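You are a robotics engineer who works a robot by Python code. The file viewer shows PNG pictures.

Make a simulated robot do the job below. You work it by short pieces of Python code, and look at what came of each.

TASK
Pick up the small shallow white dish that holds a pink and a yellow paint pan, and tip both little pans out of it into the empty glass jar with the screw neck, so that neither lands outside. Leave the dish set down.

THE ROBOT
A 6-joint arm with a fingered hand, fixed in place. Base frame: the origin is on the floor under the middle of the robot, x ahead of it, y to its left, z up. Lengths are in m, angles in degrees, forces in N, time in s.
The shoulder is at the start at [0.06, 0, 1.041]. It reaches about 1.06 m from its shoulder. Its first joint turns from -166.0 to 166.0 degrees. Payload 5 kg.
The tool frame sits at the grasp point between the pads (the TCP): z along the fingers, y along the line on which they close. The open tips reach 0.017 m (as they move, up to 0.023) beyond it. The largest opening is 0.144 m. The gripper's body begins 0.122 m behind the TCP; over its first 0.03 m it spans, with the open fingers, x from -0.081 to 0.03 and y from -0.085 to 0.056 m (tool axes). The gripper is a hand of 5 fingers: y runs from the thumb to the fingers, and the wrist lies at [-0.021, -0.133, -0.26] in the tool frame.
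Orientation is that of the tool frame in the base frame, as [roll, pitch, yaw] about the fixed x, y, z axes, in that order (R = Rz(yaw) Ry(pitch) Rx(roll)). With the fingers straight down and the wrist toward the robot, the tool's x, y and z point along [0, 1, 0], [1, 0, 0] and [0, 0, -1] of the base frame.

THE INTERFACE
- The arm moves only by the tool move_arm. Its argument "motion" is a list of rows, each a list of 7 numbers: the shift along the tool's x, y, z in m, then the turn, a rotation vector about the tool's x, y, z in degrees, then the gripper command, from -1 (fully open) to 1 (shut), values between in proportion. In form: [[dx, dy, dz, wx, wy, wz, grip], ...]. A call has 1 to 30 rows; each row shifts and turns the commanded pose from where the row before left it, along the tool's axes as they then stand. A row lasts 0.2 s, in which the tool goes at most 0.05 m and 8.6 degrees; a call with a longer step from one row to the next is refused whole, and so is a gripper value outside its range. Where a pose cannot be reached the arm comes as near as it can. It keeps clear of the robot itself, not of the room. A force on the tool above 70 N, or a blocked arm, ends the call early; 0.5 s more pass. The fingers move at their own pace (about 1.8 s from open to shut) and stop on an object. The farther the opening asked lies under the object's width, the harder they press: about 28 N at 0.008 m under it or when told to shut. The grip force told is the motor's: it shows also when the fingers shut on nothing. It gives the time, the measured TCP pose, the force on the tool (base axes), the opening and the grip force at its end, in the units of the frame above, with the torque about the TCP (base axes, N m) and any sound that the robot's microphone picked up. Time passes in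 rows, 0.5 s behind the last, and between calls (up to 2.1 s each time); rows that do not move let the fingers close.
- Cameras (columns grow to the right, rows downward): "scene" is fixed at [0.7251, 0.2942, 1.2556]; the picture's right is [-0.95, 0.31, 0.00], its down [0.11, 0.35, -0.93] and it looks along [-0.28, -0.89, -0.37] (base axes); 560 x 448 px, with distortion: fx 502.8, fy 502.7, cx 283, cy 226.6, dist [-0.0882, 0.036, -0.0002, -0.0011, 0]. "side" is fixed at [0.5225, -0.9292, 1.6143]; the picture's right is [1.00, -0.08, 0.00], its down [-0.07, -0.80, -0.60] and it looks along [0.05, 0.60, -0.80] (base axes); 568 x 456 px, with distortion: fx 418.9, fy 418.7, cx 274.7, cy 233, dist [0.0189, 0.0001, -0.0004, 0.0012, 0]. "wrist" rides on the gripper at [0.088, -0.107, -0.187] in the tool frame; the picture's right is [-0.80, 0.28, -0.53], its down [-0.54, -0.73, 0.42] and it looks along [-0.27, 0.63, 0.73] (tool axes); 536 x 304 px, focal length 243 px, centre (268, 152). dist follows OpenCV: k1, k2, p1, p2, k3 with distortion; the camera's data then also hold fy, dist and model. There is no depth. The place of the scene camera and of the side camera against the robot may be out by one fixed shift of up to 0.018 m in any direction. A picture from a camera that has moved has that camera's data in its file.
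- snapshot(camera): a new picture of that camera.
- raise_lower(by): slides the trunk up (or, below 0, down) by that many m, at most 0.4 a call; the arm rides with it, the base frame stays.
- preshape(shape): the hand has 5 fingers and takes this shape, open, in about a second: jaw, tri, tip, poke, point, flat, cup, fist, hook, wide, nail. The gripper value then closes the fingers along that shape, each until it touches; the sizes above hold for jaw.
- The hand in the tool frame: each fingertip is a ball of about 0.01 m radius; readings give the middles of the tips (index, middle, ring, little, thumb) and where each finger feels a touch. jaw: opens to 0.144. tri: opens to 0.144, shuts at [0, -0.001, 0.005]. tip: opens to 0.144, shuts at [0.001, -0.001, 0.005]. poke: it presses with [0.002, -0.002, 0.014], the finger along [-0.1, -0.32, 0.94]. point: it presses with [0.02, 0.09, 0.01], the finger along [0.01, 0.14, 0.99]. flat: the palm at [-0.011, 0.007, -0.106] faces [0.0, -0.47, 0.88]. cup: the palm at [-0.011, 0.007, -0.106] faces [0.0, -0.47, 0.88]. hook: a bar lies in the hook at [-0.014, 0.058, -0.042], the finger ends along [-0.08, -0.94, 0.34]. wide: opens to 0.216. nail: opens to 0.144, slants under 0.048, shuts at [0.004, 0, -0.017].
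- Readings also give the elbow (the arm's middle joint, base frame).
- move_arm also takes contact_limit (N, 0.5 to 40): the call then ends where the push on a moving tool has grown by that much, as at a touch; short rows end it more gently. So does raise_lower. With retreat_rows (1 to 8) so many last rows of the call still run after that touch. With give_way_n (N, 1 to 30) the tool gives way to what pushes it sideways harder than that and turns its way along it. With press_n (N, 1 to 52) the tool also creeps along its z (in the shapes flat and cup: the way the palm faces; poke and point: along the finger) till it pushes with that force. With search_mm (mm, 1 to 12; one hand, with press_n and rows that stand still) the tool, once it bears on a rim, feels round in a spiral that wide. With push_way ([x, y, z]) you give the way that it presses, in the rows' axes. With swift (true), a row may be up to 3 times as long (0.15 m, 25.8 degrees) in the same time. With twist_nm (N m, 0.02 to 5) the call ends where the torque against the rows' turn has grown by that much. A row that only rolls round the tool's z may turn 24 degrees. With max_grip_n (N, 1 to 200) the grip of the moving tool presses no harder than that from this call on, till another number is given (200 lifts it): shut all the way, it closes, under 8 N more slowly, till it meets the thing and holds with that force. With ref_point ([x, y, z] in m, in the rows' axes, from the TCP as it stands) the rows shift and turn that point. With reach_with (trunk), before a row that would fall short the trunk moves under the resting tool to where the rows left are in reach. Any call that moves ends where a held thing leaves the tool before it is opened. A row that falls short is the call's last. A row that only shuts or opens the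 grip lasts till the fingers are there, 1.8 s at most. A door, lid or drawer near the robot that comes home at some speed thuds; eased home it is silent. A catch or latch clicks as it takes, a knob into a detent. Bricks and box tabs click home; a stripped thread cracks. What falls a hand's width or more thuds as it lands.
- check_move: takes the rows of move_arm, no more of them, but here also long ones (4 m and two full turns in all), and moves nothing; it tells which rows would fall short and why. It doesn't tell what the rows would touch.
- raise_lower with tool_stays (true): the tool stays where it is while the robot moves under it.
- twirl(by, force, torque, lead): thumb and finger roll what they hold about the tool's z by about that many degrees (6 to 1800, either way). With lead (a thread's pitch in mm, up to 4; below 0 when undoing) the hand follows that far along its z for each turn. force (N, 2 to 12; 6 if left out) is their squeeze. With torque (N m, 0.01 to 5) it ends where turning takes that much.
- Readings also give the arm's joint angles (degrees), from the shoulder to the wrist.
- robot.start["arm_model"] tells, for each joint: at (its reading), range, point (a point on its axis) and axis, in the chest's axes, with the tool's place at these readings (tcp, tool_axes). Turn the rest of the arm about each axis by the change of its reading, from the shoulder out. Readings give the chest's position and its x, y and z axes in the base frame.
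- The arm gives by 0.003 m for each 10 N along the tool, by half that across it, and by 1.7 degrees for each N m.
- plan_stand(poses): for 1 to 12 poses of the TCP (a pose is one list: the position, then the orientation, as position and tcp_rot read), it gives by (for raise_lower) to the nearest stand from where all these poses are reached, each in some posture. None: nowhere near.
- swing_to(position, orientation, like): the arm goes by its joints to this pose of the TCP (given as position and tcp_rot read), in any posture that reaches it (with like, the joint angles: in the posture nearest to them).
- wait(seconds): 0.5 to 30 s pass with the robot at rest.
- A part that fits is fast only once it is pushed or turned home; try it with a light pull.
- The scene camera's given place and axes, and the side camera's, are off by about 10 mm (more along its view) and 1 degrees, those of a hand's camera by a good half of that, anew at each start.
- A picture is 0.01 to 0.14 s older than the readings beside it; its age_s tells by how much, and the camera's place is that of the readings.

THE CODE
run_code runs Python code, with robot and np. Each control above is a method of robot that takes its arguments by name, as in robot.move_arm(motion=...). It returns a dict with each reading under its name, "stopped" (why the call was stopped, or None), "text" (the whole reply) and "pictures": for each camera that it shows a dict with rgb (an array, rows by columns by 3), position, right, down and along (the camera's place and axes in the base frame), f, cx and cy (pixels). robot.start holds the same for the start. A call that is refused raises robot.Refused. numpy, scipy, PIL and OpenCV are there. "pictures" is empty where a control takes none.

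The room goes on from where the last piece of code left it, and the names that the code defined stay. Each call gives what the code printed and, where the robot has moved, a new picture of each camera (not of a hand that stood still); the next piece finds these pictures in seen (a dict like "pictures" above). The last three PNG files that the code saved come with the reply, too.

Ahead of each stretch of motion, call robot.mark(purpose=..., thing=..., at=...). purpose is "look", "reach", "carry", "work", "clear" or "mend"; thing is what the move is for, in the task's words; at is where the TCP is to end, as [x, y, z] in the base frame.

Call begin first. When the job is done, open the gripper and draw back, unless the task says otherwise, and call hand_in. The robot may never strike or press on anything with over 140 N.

Request:
begin()

```text
The code runs in /workdir/runs/start0.
t: 0.0
position: [0.1946, -0.4796, 1.0987]
tcp_rot: [180.0, -0.1, 90.0]
wrist_force: [1.2, 0.3, -0.8]
wrist_torque: [0.03, -0.01, 0.02]
grip_width: 0.1435
finger_force: 0.1
shape: jaw
fingertips: [[0.0097, 0.0812, 0.0055], [-0.0165, 0.0822, 0.0064], [-0.0391, 0.083, -0.0001], [-0.061, 0.0797, -0.0262], [-0.0006, -0.0834, 0.0024]]
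joint angles: [89.7, 8.1, 0.0, 91.0, 6.9, 99.3, -125.8]
elbow: [0.0591, -0.0884, 1.3889]
trunk travel left (down, up): [-0.45, 0.14]
chest position: [-0.0001, -0.0007, 1.0412]
chest axes: [[1.0, 0.0002, 0.0003], [-0.0002, 1.0, 0.0009], [-0.0003, -0.0009, 1.0]]
at 0 s; pictures: scene, wrist, side
```

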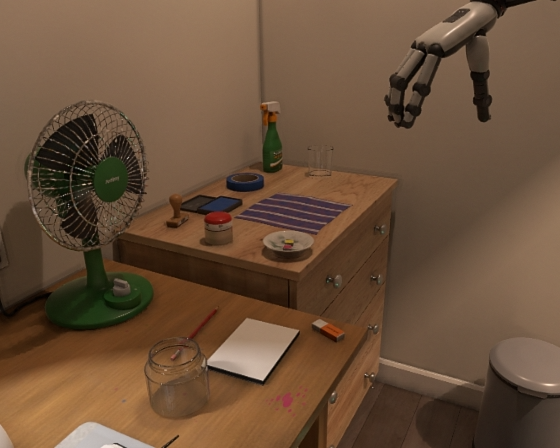

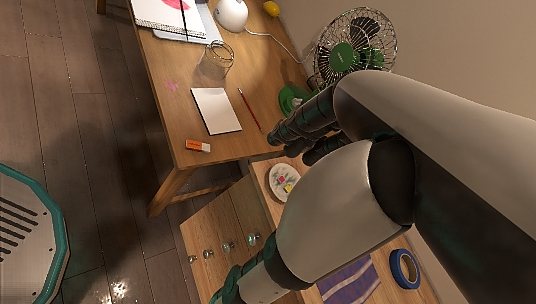

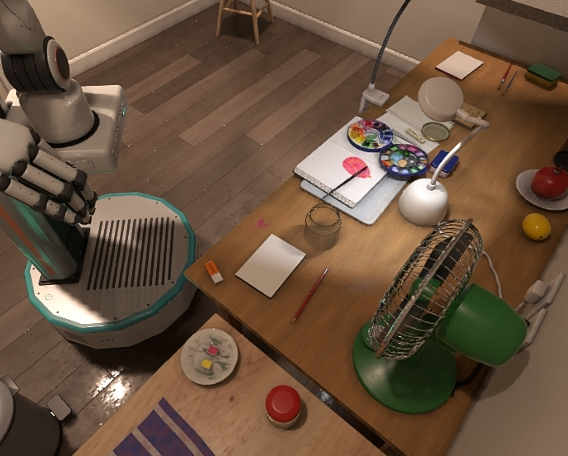

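```python
import numpy as np, cv2
from PIL import Image
st=robot.start
print(st.keys())
P=st['pictures']
for k,v in P.items():
    print(k,{a:(b if a!='rgb' else b.shape) for a,b in v.items()})
print(st['arm_model'])
def crop(pic,box,s,name):
    im=Image.fromarray(pic['rgb']).crop(box); im=im.resize((im.width*s,im.height*s),Image.BICUBIC); im.save(name)
crop(P['scene'],(240,205,340,285),10,'a.png')
crop(P['side'],(165,310,265,400),10,'b.png')
crop(P['wrist'],(240,140,340,220),10,'c.png')
```

```text
dict_keys(['stopped', 'text', 't', 'position', 'tcp_rot', 'wrist_force', 'wrist_torque', 'grip_width', 'finger_force', 'shape', 'fingertips', 'joint angles', 'elbow', 'trunk travel left (down, up)', 'chest position', 'chest axes', 'pictures', 'arm_model'])
scene {'position': array([0.7251, 0.2942, 1.2556]), 'right': array([-0.9523,  0.3053,  0.    ]), 'down': array([ 0.112 ,  0.3494, -0.9302]), 'along': array([-0.284 , -0.8858, -0.367 ]), 'f': 502.8, 'cx': 283.0, 'cy': 226.6, 'fy': 502.7, 'dist': array([-0.0882,  0.036 , -0.0002, -0.0011,  0.    ]), 'model': 'radial', 'age_s': 0.021, 'rgb': (448, 560, 3)}
wrist {'position': array([ 0.0889, -0.3928,  1.2857]), 'right': array([ 0.2836, -0.7961,  0.5346]), 'down': array([-0.7248, -0.543 , -0.4241]), 'along': array([ 0.6279, -0.2672, -0.731 ]), 'f': 242.6, 'cx': 268.0, 'cy': 152.0, 'age_s': 0.022, 'rgb': (304, 536, 3)}
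side {'position': array([ 0.5225, -0.9292,  1.6143]), 'right': array([ 0.9965, -0.0837,  0.    ]), 'down': array([-0.0672, -0.7993, -0.5972]), 'along': array([ 0.05  ,  0.5951, -0.8021]), 'f': 418.9, 'cx': 274.7, 'cy': 233.0, 'fy': 418.7, 'dist': array([ 0.0189,  0.0001, -0.0004,  0.0012,  0.    ]), 'model': 'radial', 'age_s': 0.049, 'rgb': (456, 568, 3)}
{'at': [89.73, 8.1, 0.0, 91.03, 6.89, 99.26, -125.79], 'range': [[-164.0, 164.0], [-84.0, 118.0], [0.0, 0.0], [2.0, 147.0], [-164.0, 164.0], [-164.0, 164.0], [-172.0, 172.0]], 'point': [[0.0602, 0.0008, -0.1714], [0.0603, 0.0009, 0.0002], [0.0604, -0.0139, 0.1053], [0.0608, -0.0874, 0.345], [0.0614, -0.2232, 0.3629], [0.0627, -0.4987, 0.3189], [0.1048, -0.4987, 0.263]], 'axis': [[-0.0003, -0.0009, -1.0], [1.0, 0.0047, -0.0003], [0.0, 0.0, 0.0], [1.0, 0.0047, -0.0003], [0.0046, -0.9875, -0.1578], [0.8621, -0.5062, 0.0235], [0.6016, -0.0006, -0.7988]], 'slides': [False, False, False, False, False, False, False], 'tcp': [0.196, -0.4776, 0.0586], 'tool_axes': [[-0.0001, 1.0, -0.0009], [1.0, 0.0001, -0.0003], [-0.0003, -0.0009, -1.0]]}
at 0 s; pictures: a.png, b.png, c.png
```

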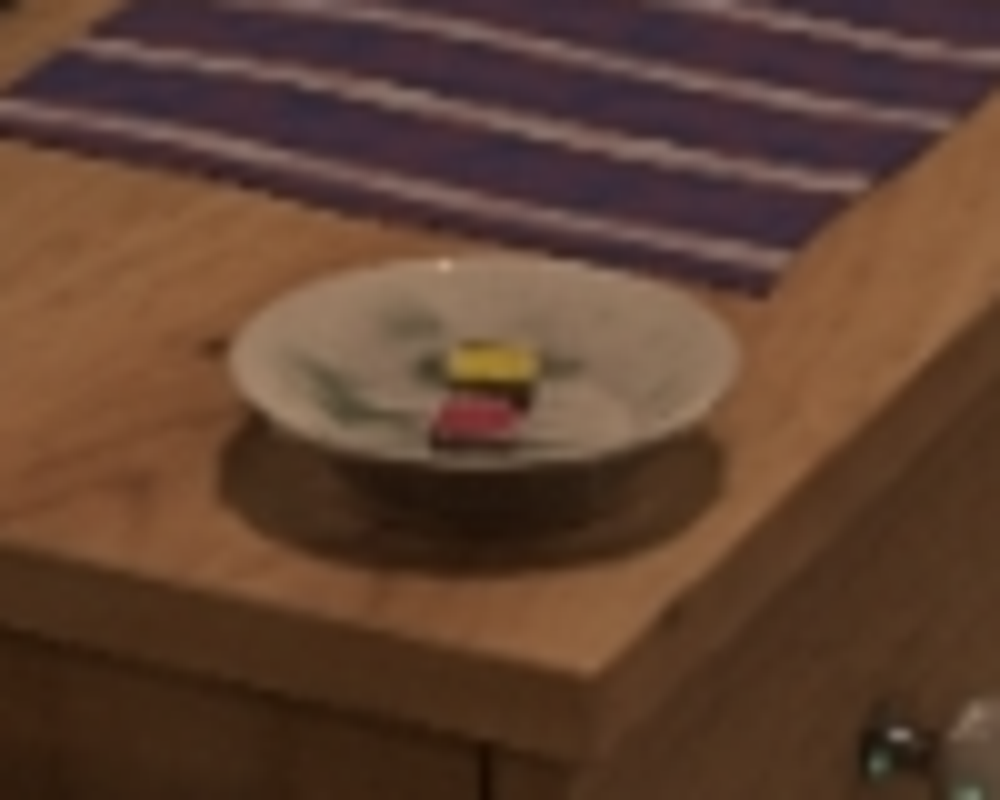

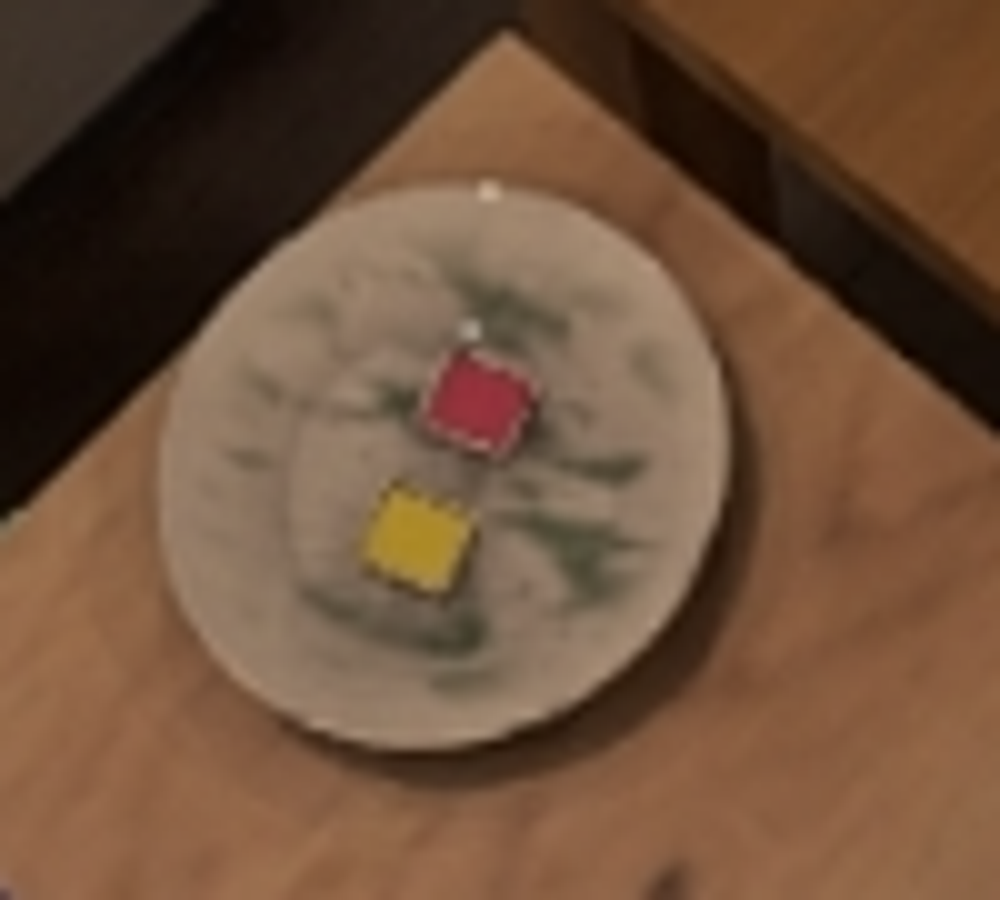

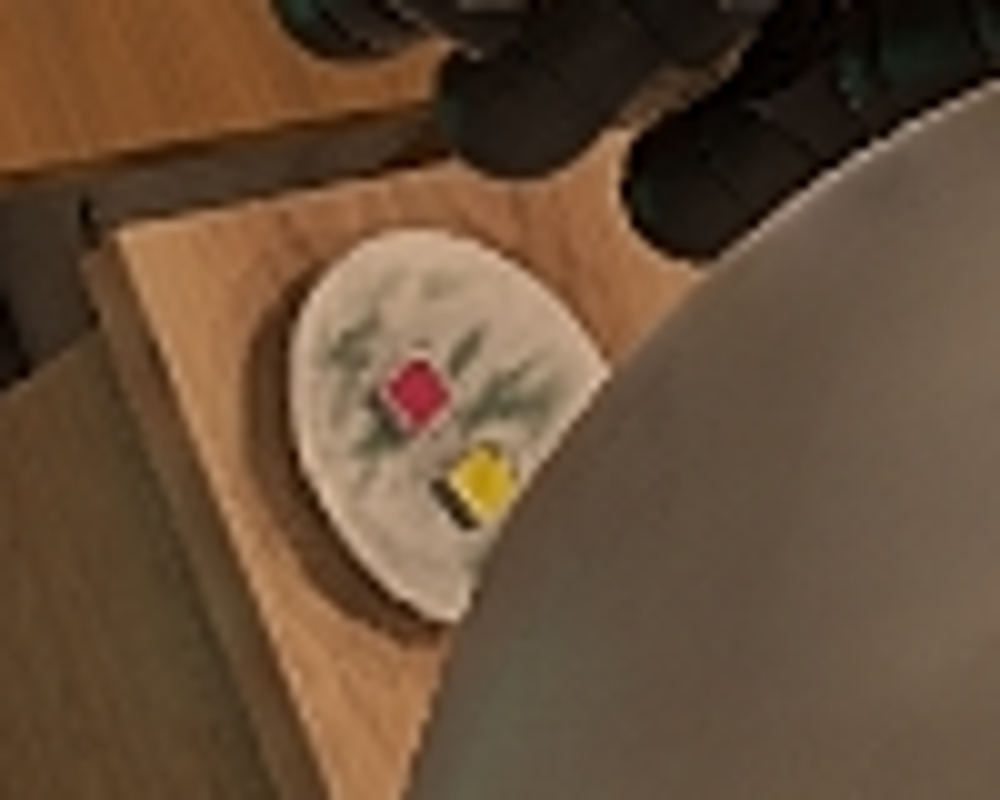

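```python
crop(P['scene'],(125,320,235,430),9,'a.png')
crop(P['side'],(285,185,365,265),12,'b.png')
crop(P['wrist'],(175,25,255,105),12,'c.png')
```

```text
at 0 s; pictures: a.png, b.png, c.png
```

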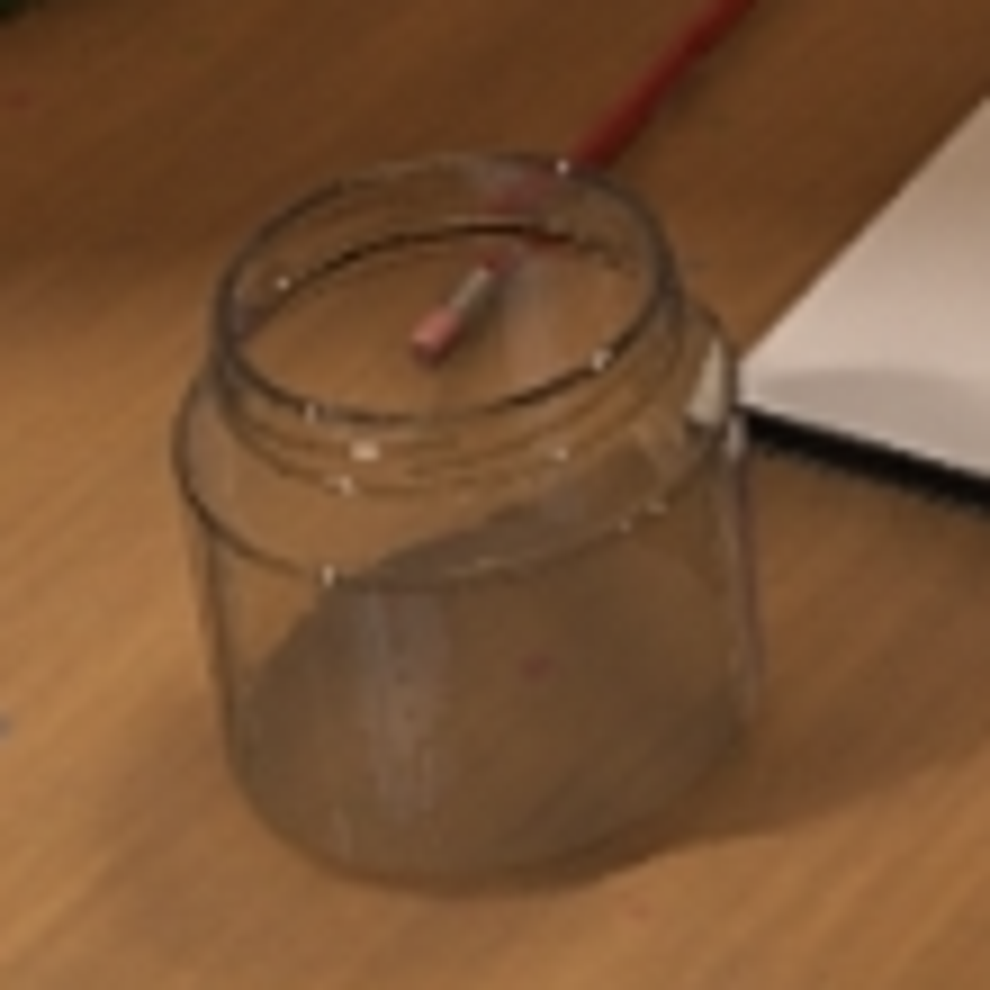

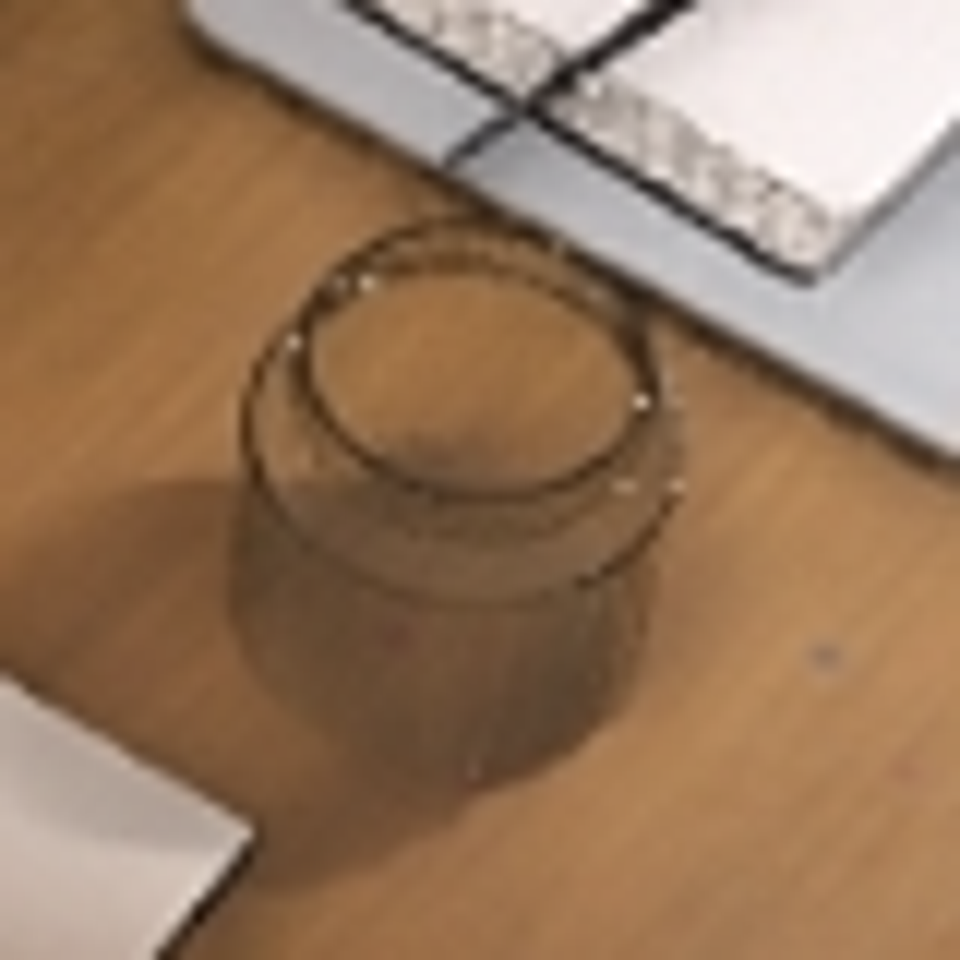

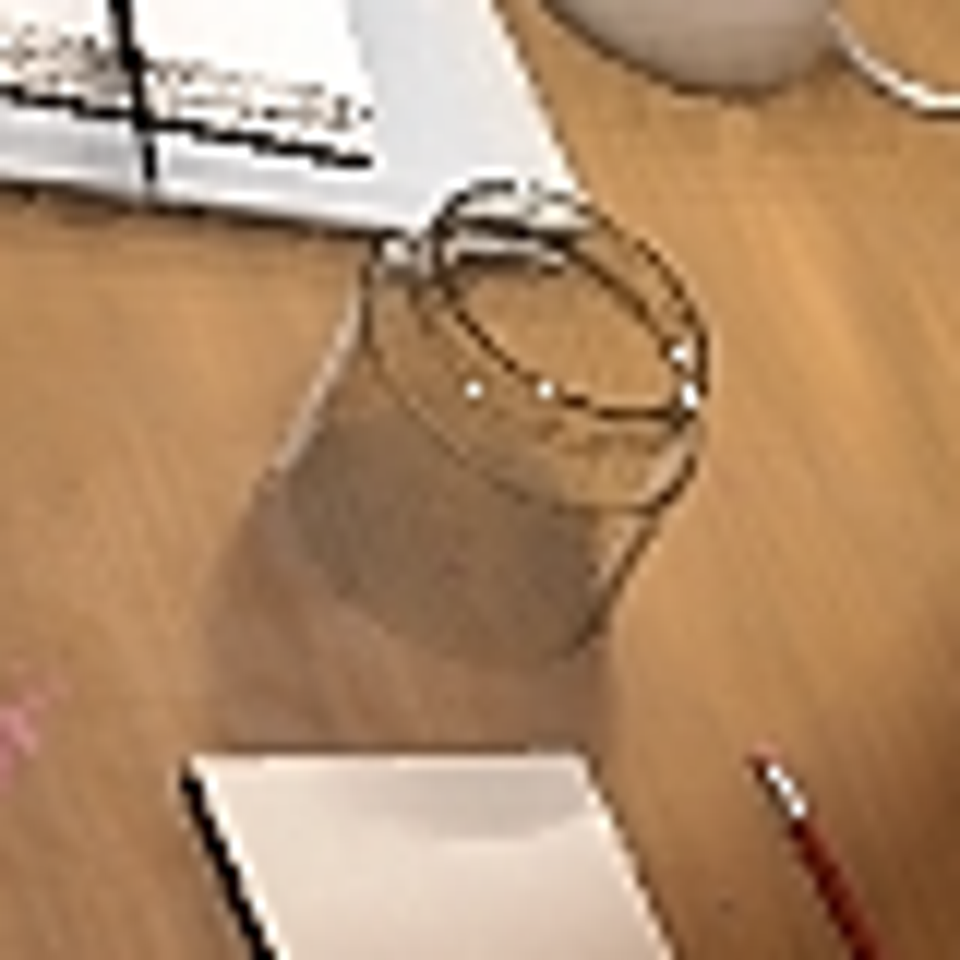

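```python
crop(P['scene'],(0,0,560,448),3,'a.png')
crop(P['side'],(0,0,568,456),3,'b.png')
crop(P['wrist'],(0,0,536,304),3,'c.png')
```

```text
at 0 s; pictures: a.png, b.png, c.png
```

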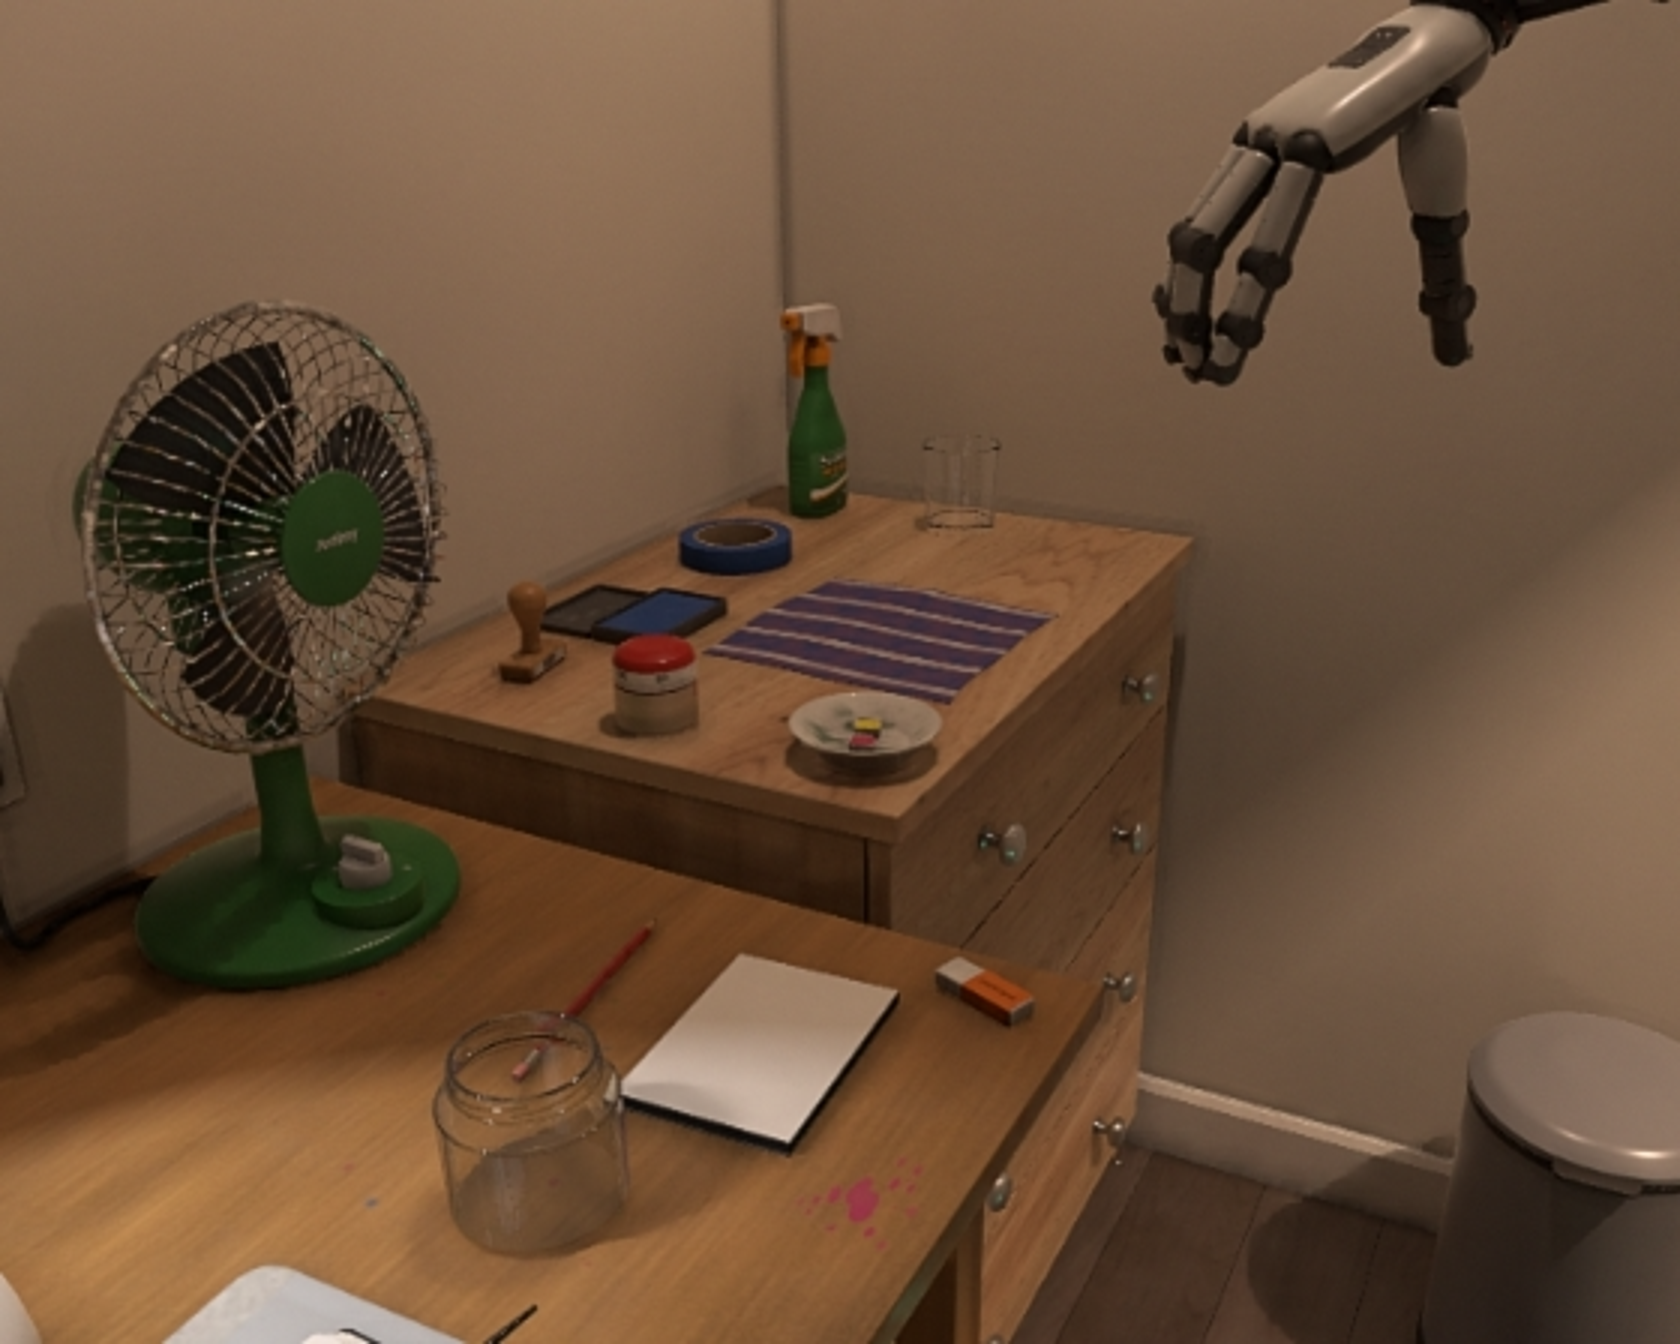

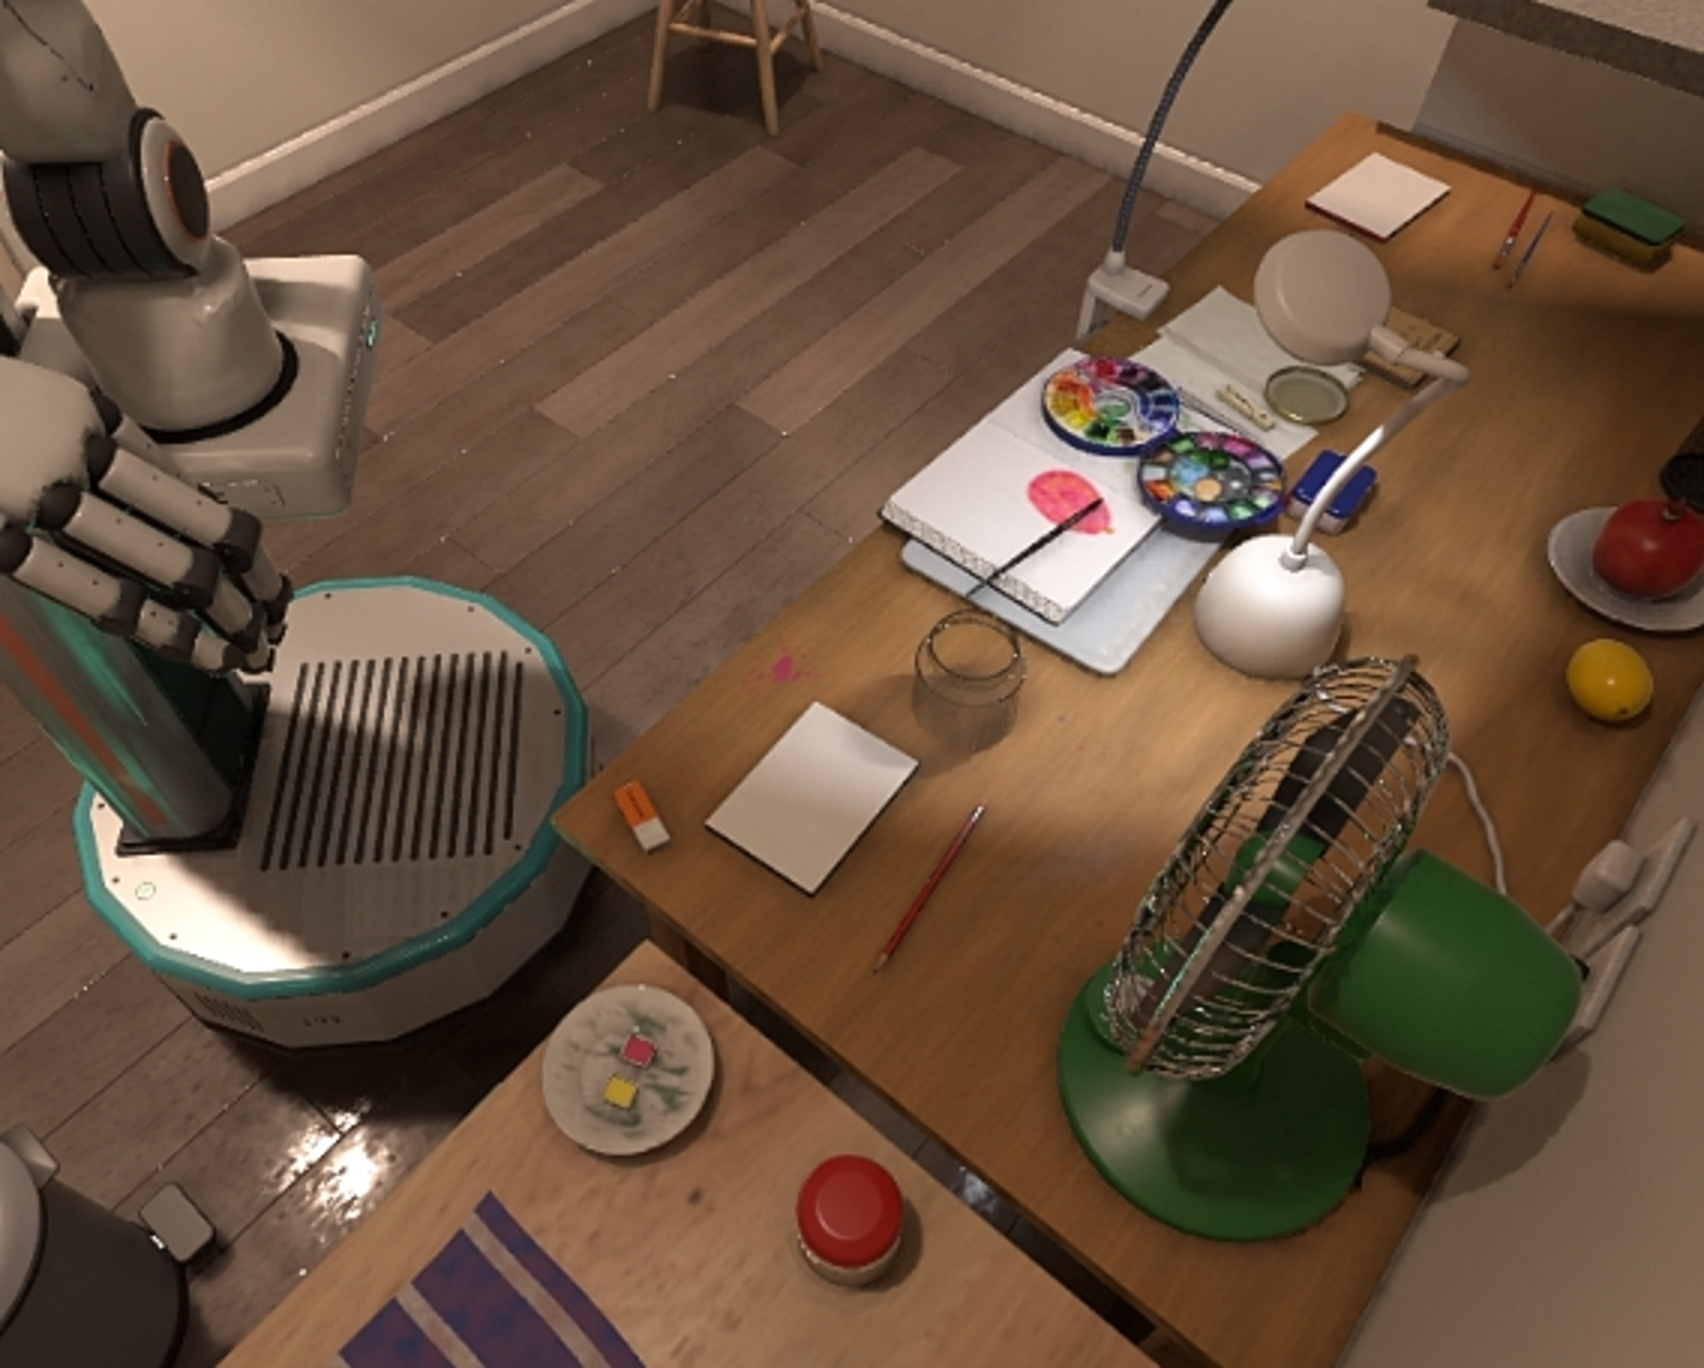

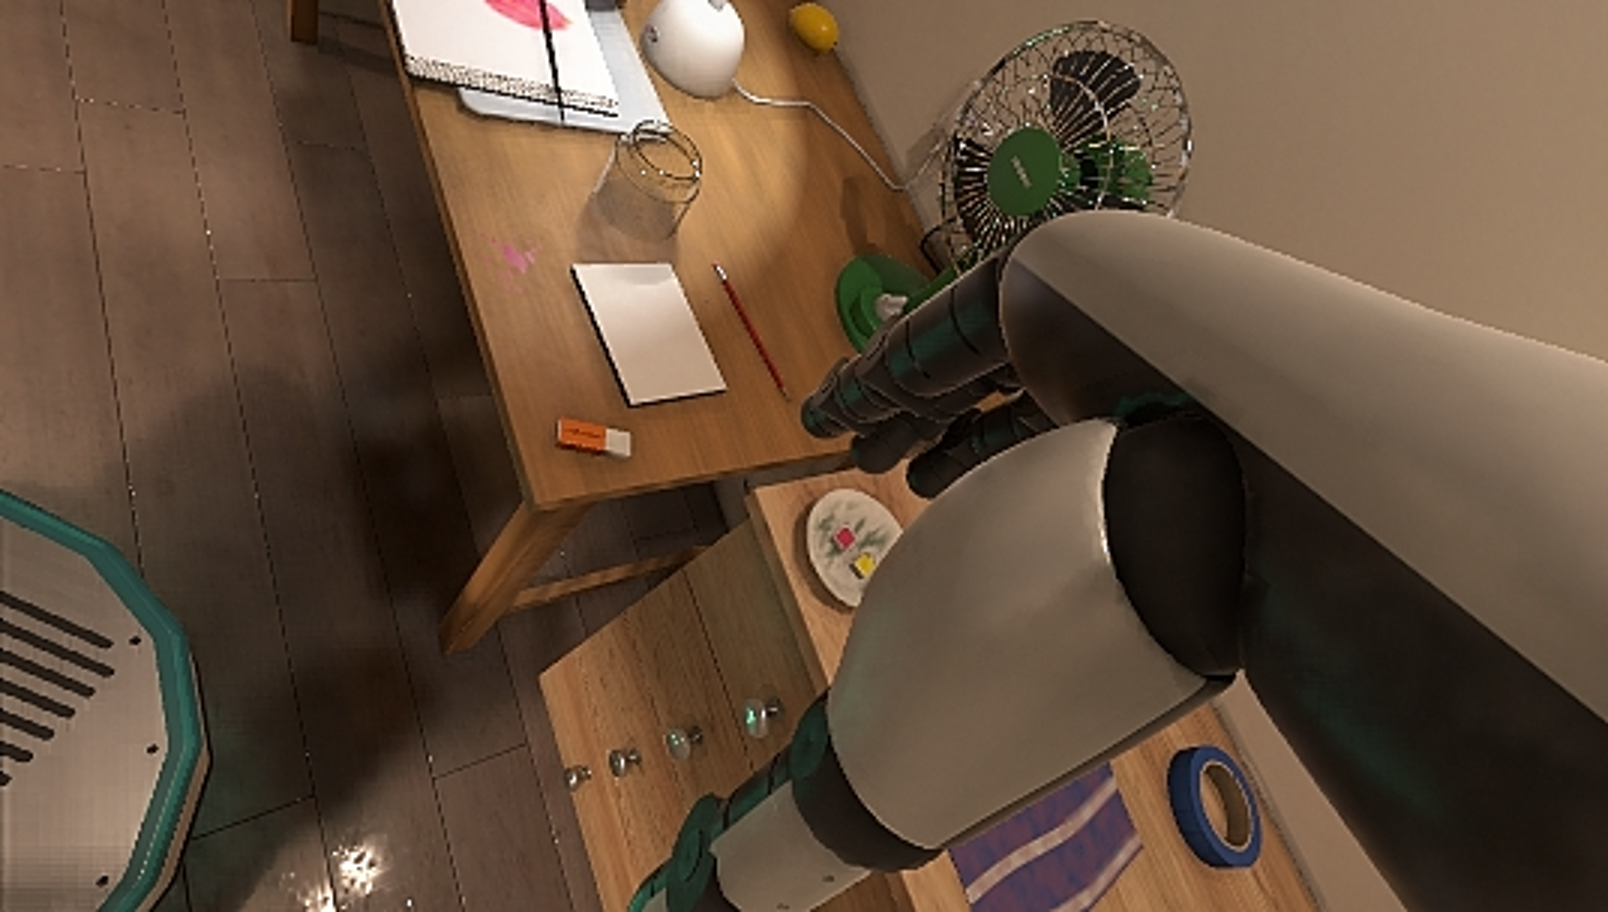

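```python
crop(P['scene'],(160,295,380,425),7,'a.png')
crop(P['side'],(175,205,345,335),8,'b.png')
crop(P['wrist'],(150,70,290,180),9,'c.png')
```

```text
at 0 s; pictures: a.png, b.png, c.png
```

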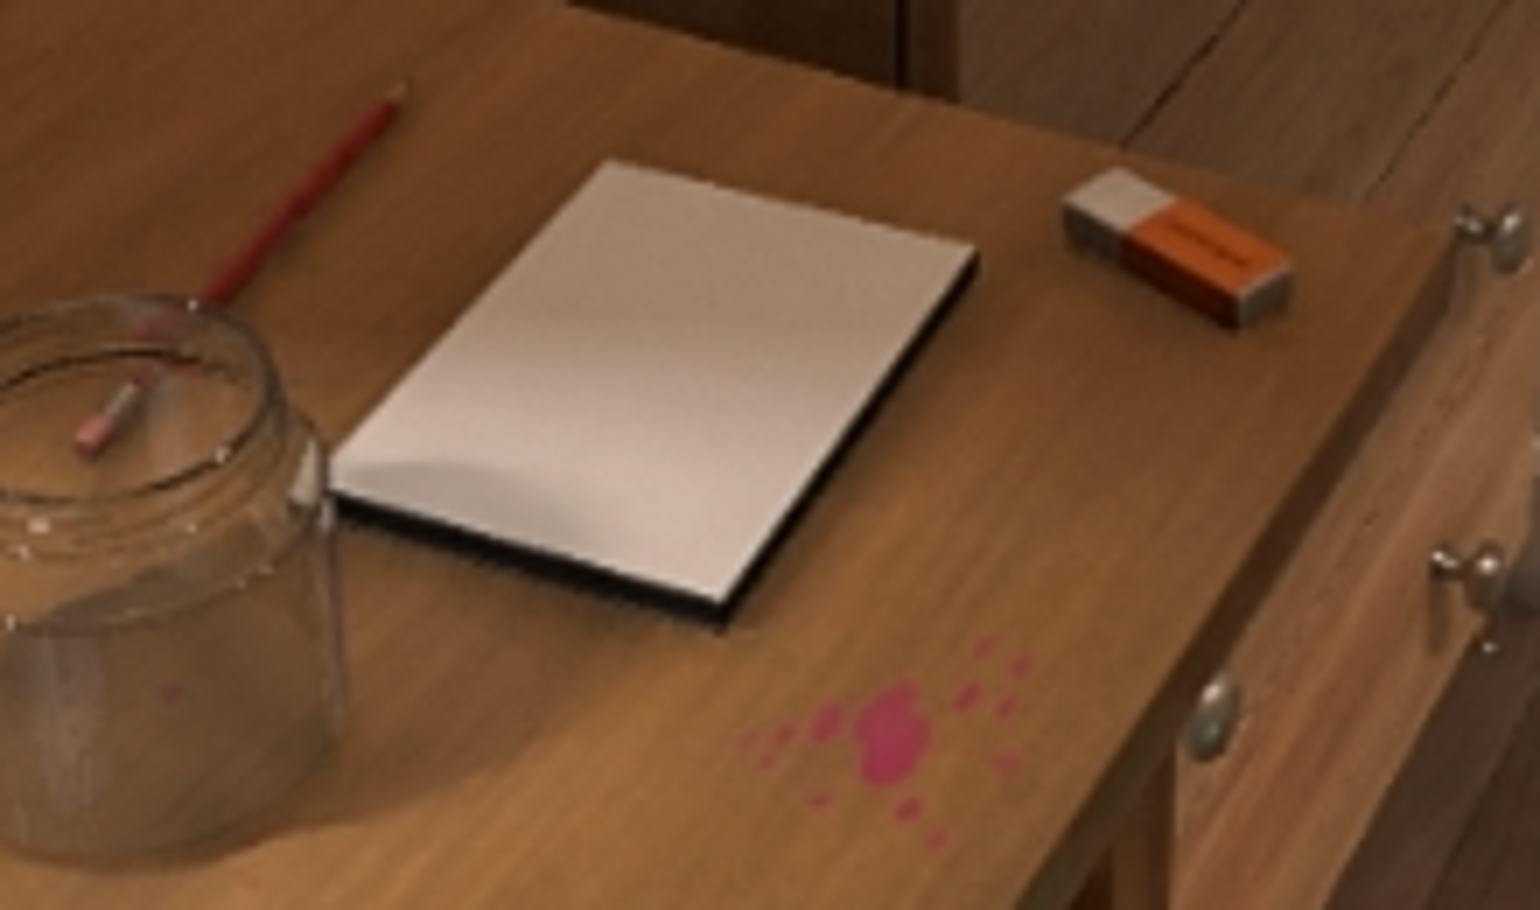

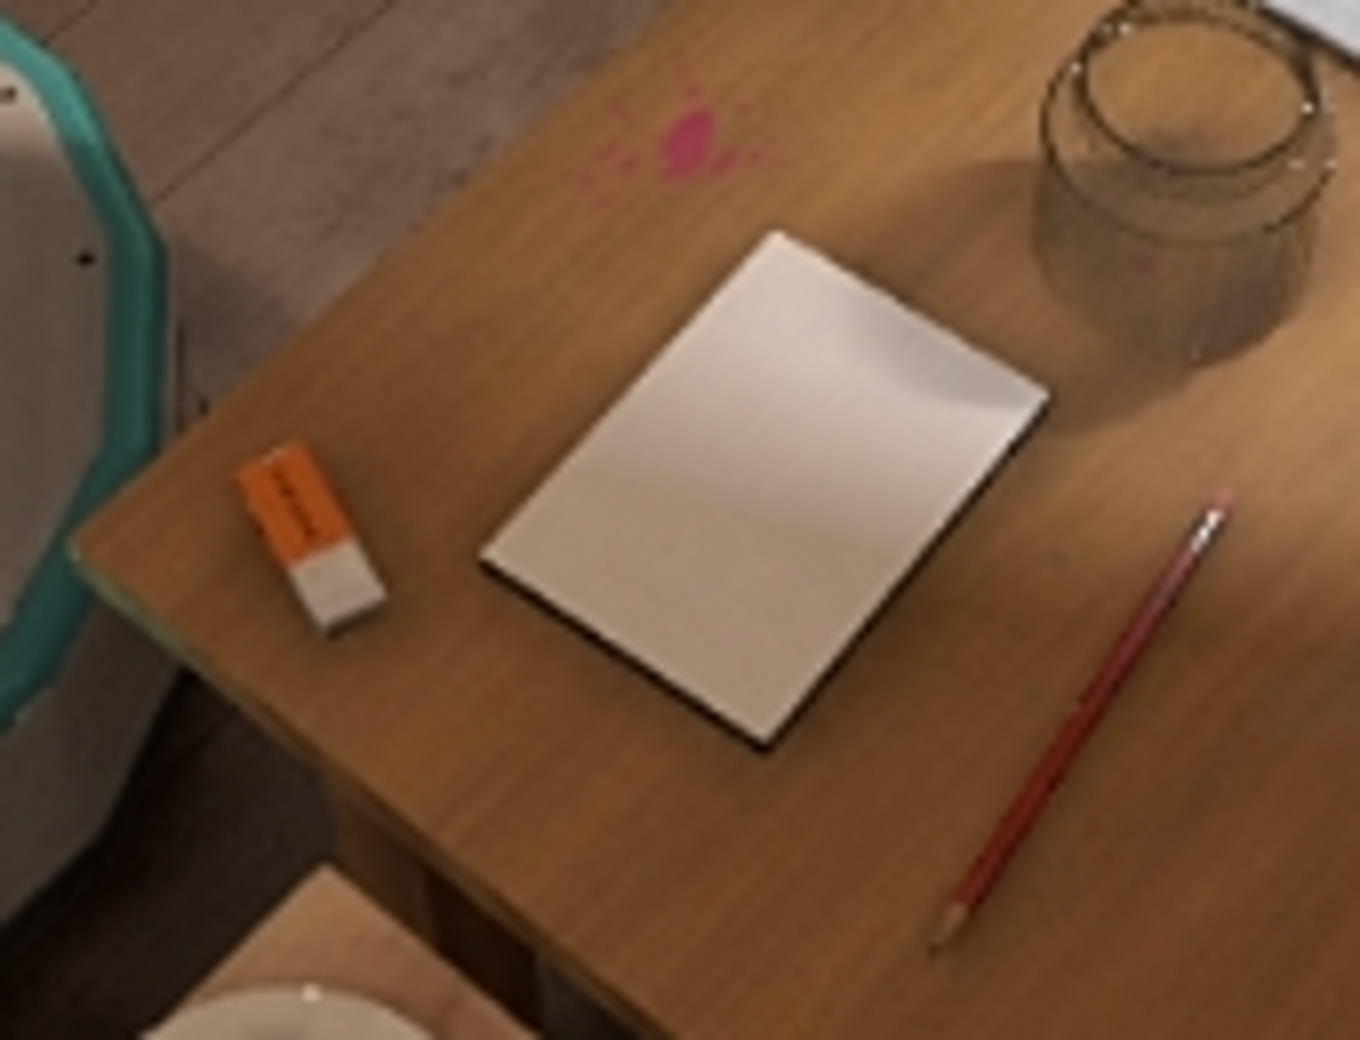

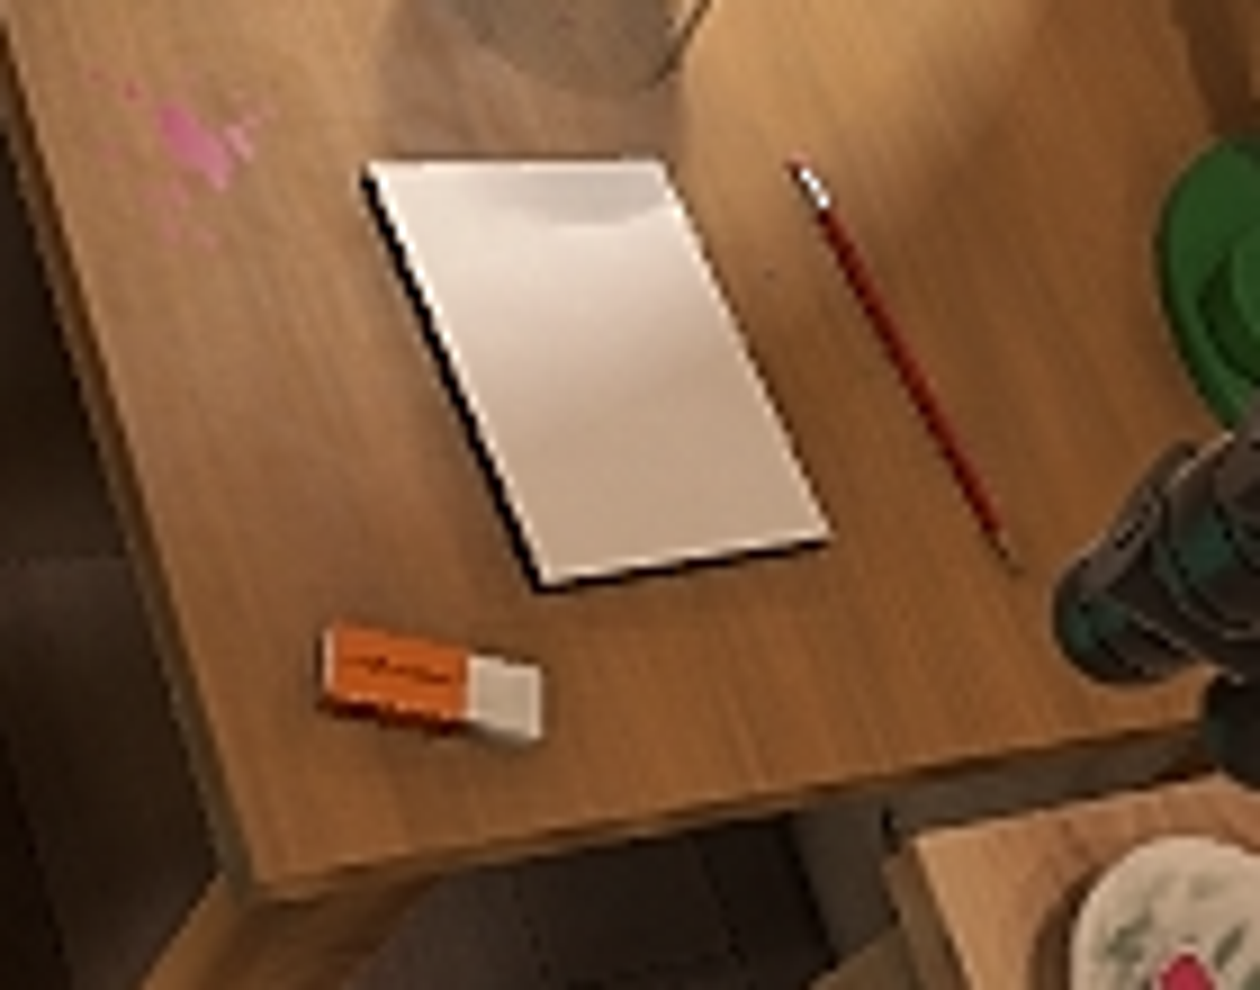

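```python
from scipy.spatial.transform import Rotation as Rot
from scipy.optimize import least_squares
from PIL import ImageDraw
def Rof(rpy): return Rot.from_euler('xyz',rpy,degrees=True).as_matrix()
def cam(p,d=None):
    R=np.array([p['right'],p['down'],p['along']],float)
    u,_,vt=np.linalg.svd(R); R=u@vt
    c=dict(R=R,t=np.array(p['position'],float),f=p['f'],fy=p.get('fy',p['f']),cx=p['cx'],cy=p['cy'],dist=np.array(p.get('dist',np.zeros(5))))
    if d is not None:
        c['t']=c['t']+R.T@d[:3]; c['R']=Rot.from_rotvec(d[3:6]).as_matrix()@R
    return c
def proj(c,X):
    X=np.atleast_2d(X); Y=(X-c['t'])@c['R'].T
    x=Y[:,0]/Y[:,2]; y=Y[:,1]/Y[:,2]; k1,k2,p1,p2,k3=c['dist']; r2=x*x+y*y
    g=1+k1*r2+k2*r2**2+k3*r2**3
    xd=x*g+2*p1*x*y+p2*(r2+2*x*x); yd=y*g+p1*(r2+2*y*y)+2*p2*x*y
    return np.stack([c['f']*xd+c['cx'],c['fy']*yd+c['cy']],1)
def ray(c,uv):
    K=np.array([[c['f'],0,c['cx']],[0,c['fy'],c['cy']],[0,0,1]])
    n=cv2.undistortPoints(np.array(uv,float).reshape(-1,1,2),K,c['dist']).reshape(-1,2)
    d=np.c_[n,np.ones(len(n))]@c['R']; return d/np.linalg.norm(d,axis=1)[:,None]
def onz(c,uv,z):
    d=ray(c,uv); return c['t']+d*((z-c['t'][2])/d[:,2])[:,None]
def overlay(pic,c,box,s,name,pts=(),lines=()):
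    im=Image.fromarray(pic['rgb']).crop(box); im=im.resize((im.width*s,im.height*s),Image.BICUBIC)
    dr=ImageDraw.Draw(im)
    for X in pts:
        u=(proj(c,X)[0]-box[:2])*s; dr.ellipse([u[0]-3,u[1]-3,u[0]+3,u[1]+3],fill=(0,255,255))
    for L in lines:
        u=(proj(c,np.array(L))-box[:2])*s; dr.line([tuple(a) for a in u],fill=(0,255,0),width=1)
    im.save(name)
R0=Rof(st['tcp_rot']); tips0=np.array(st['position'])+np.array(st['fingertips'])@R0.T
print(tips0)
overlay(P['scene'],cam(P['scene']),(370,50,510,140),10,'a.png',tips0)
overlay(P['side'],cam(P['side']),(0,140,120,240),10,'b.png',tips0)
overlay(P['wrist'],cam(P['wrist']),(190,100,350,304),6,'c.png',tips0)
```

```text
[[ 0.2758     -0.46989042  1.09321694]
 [ 0.2768     -0.4960888   1.09227121]
 [ 0.2776     -0.51870011  1.09873176]
 [ 0.2743     -0.54064563  1.1247935 ]
 [ 0.1112     -0.48019581  1.09629896]]
at 0 s; pictures: a.png, b.png, c.png
```

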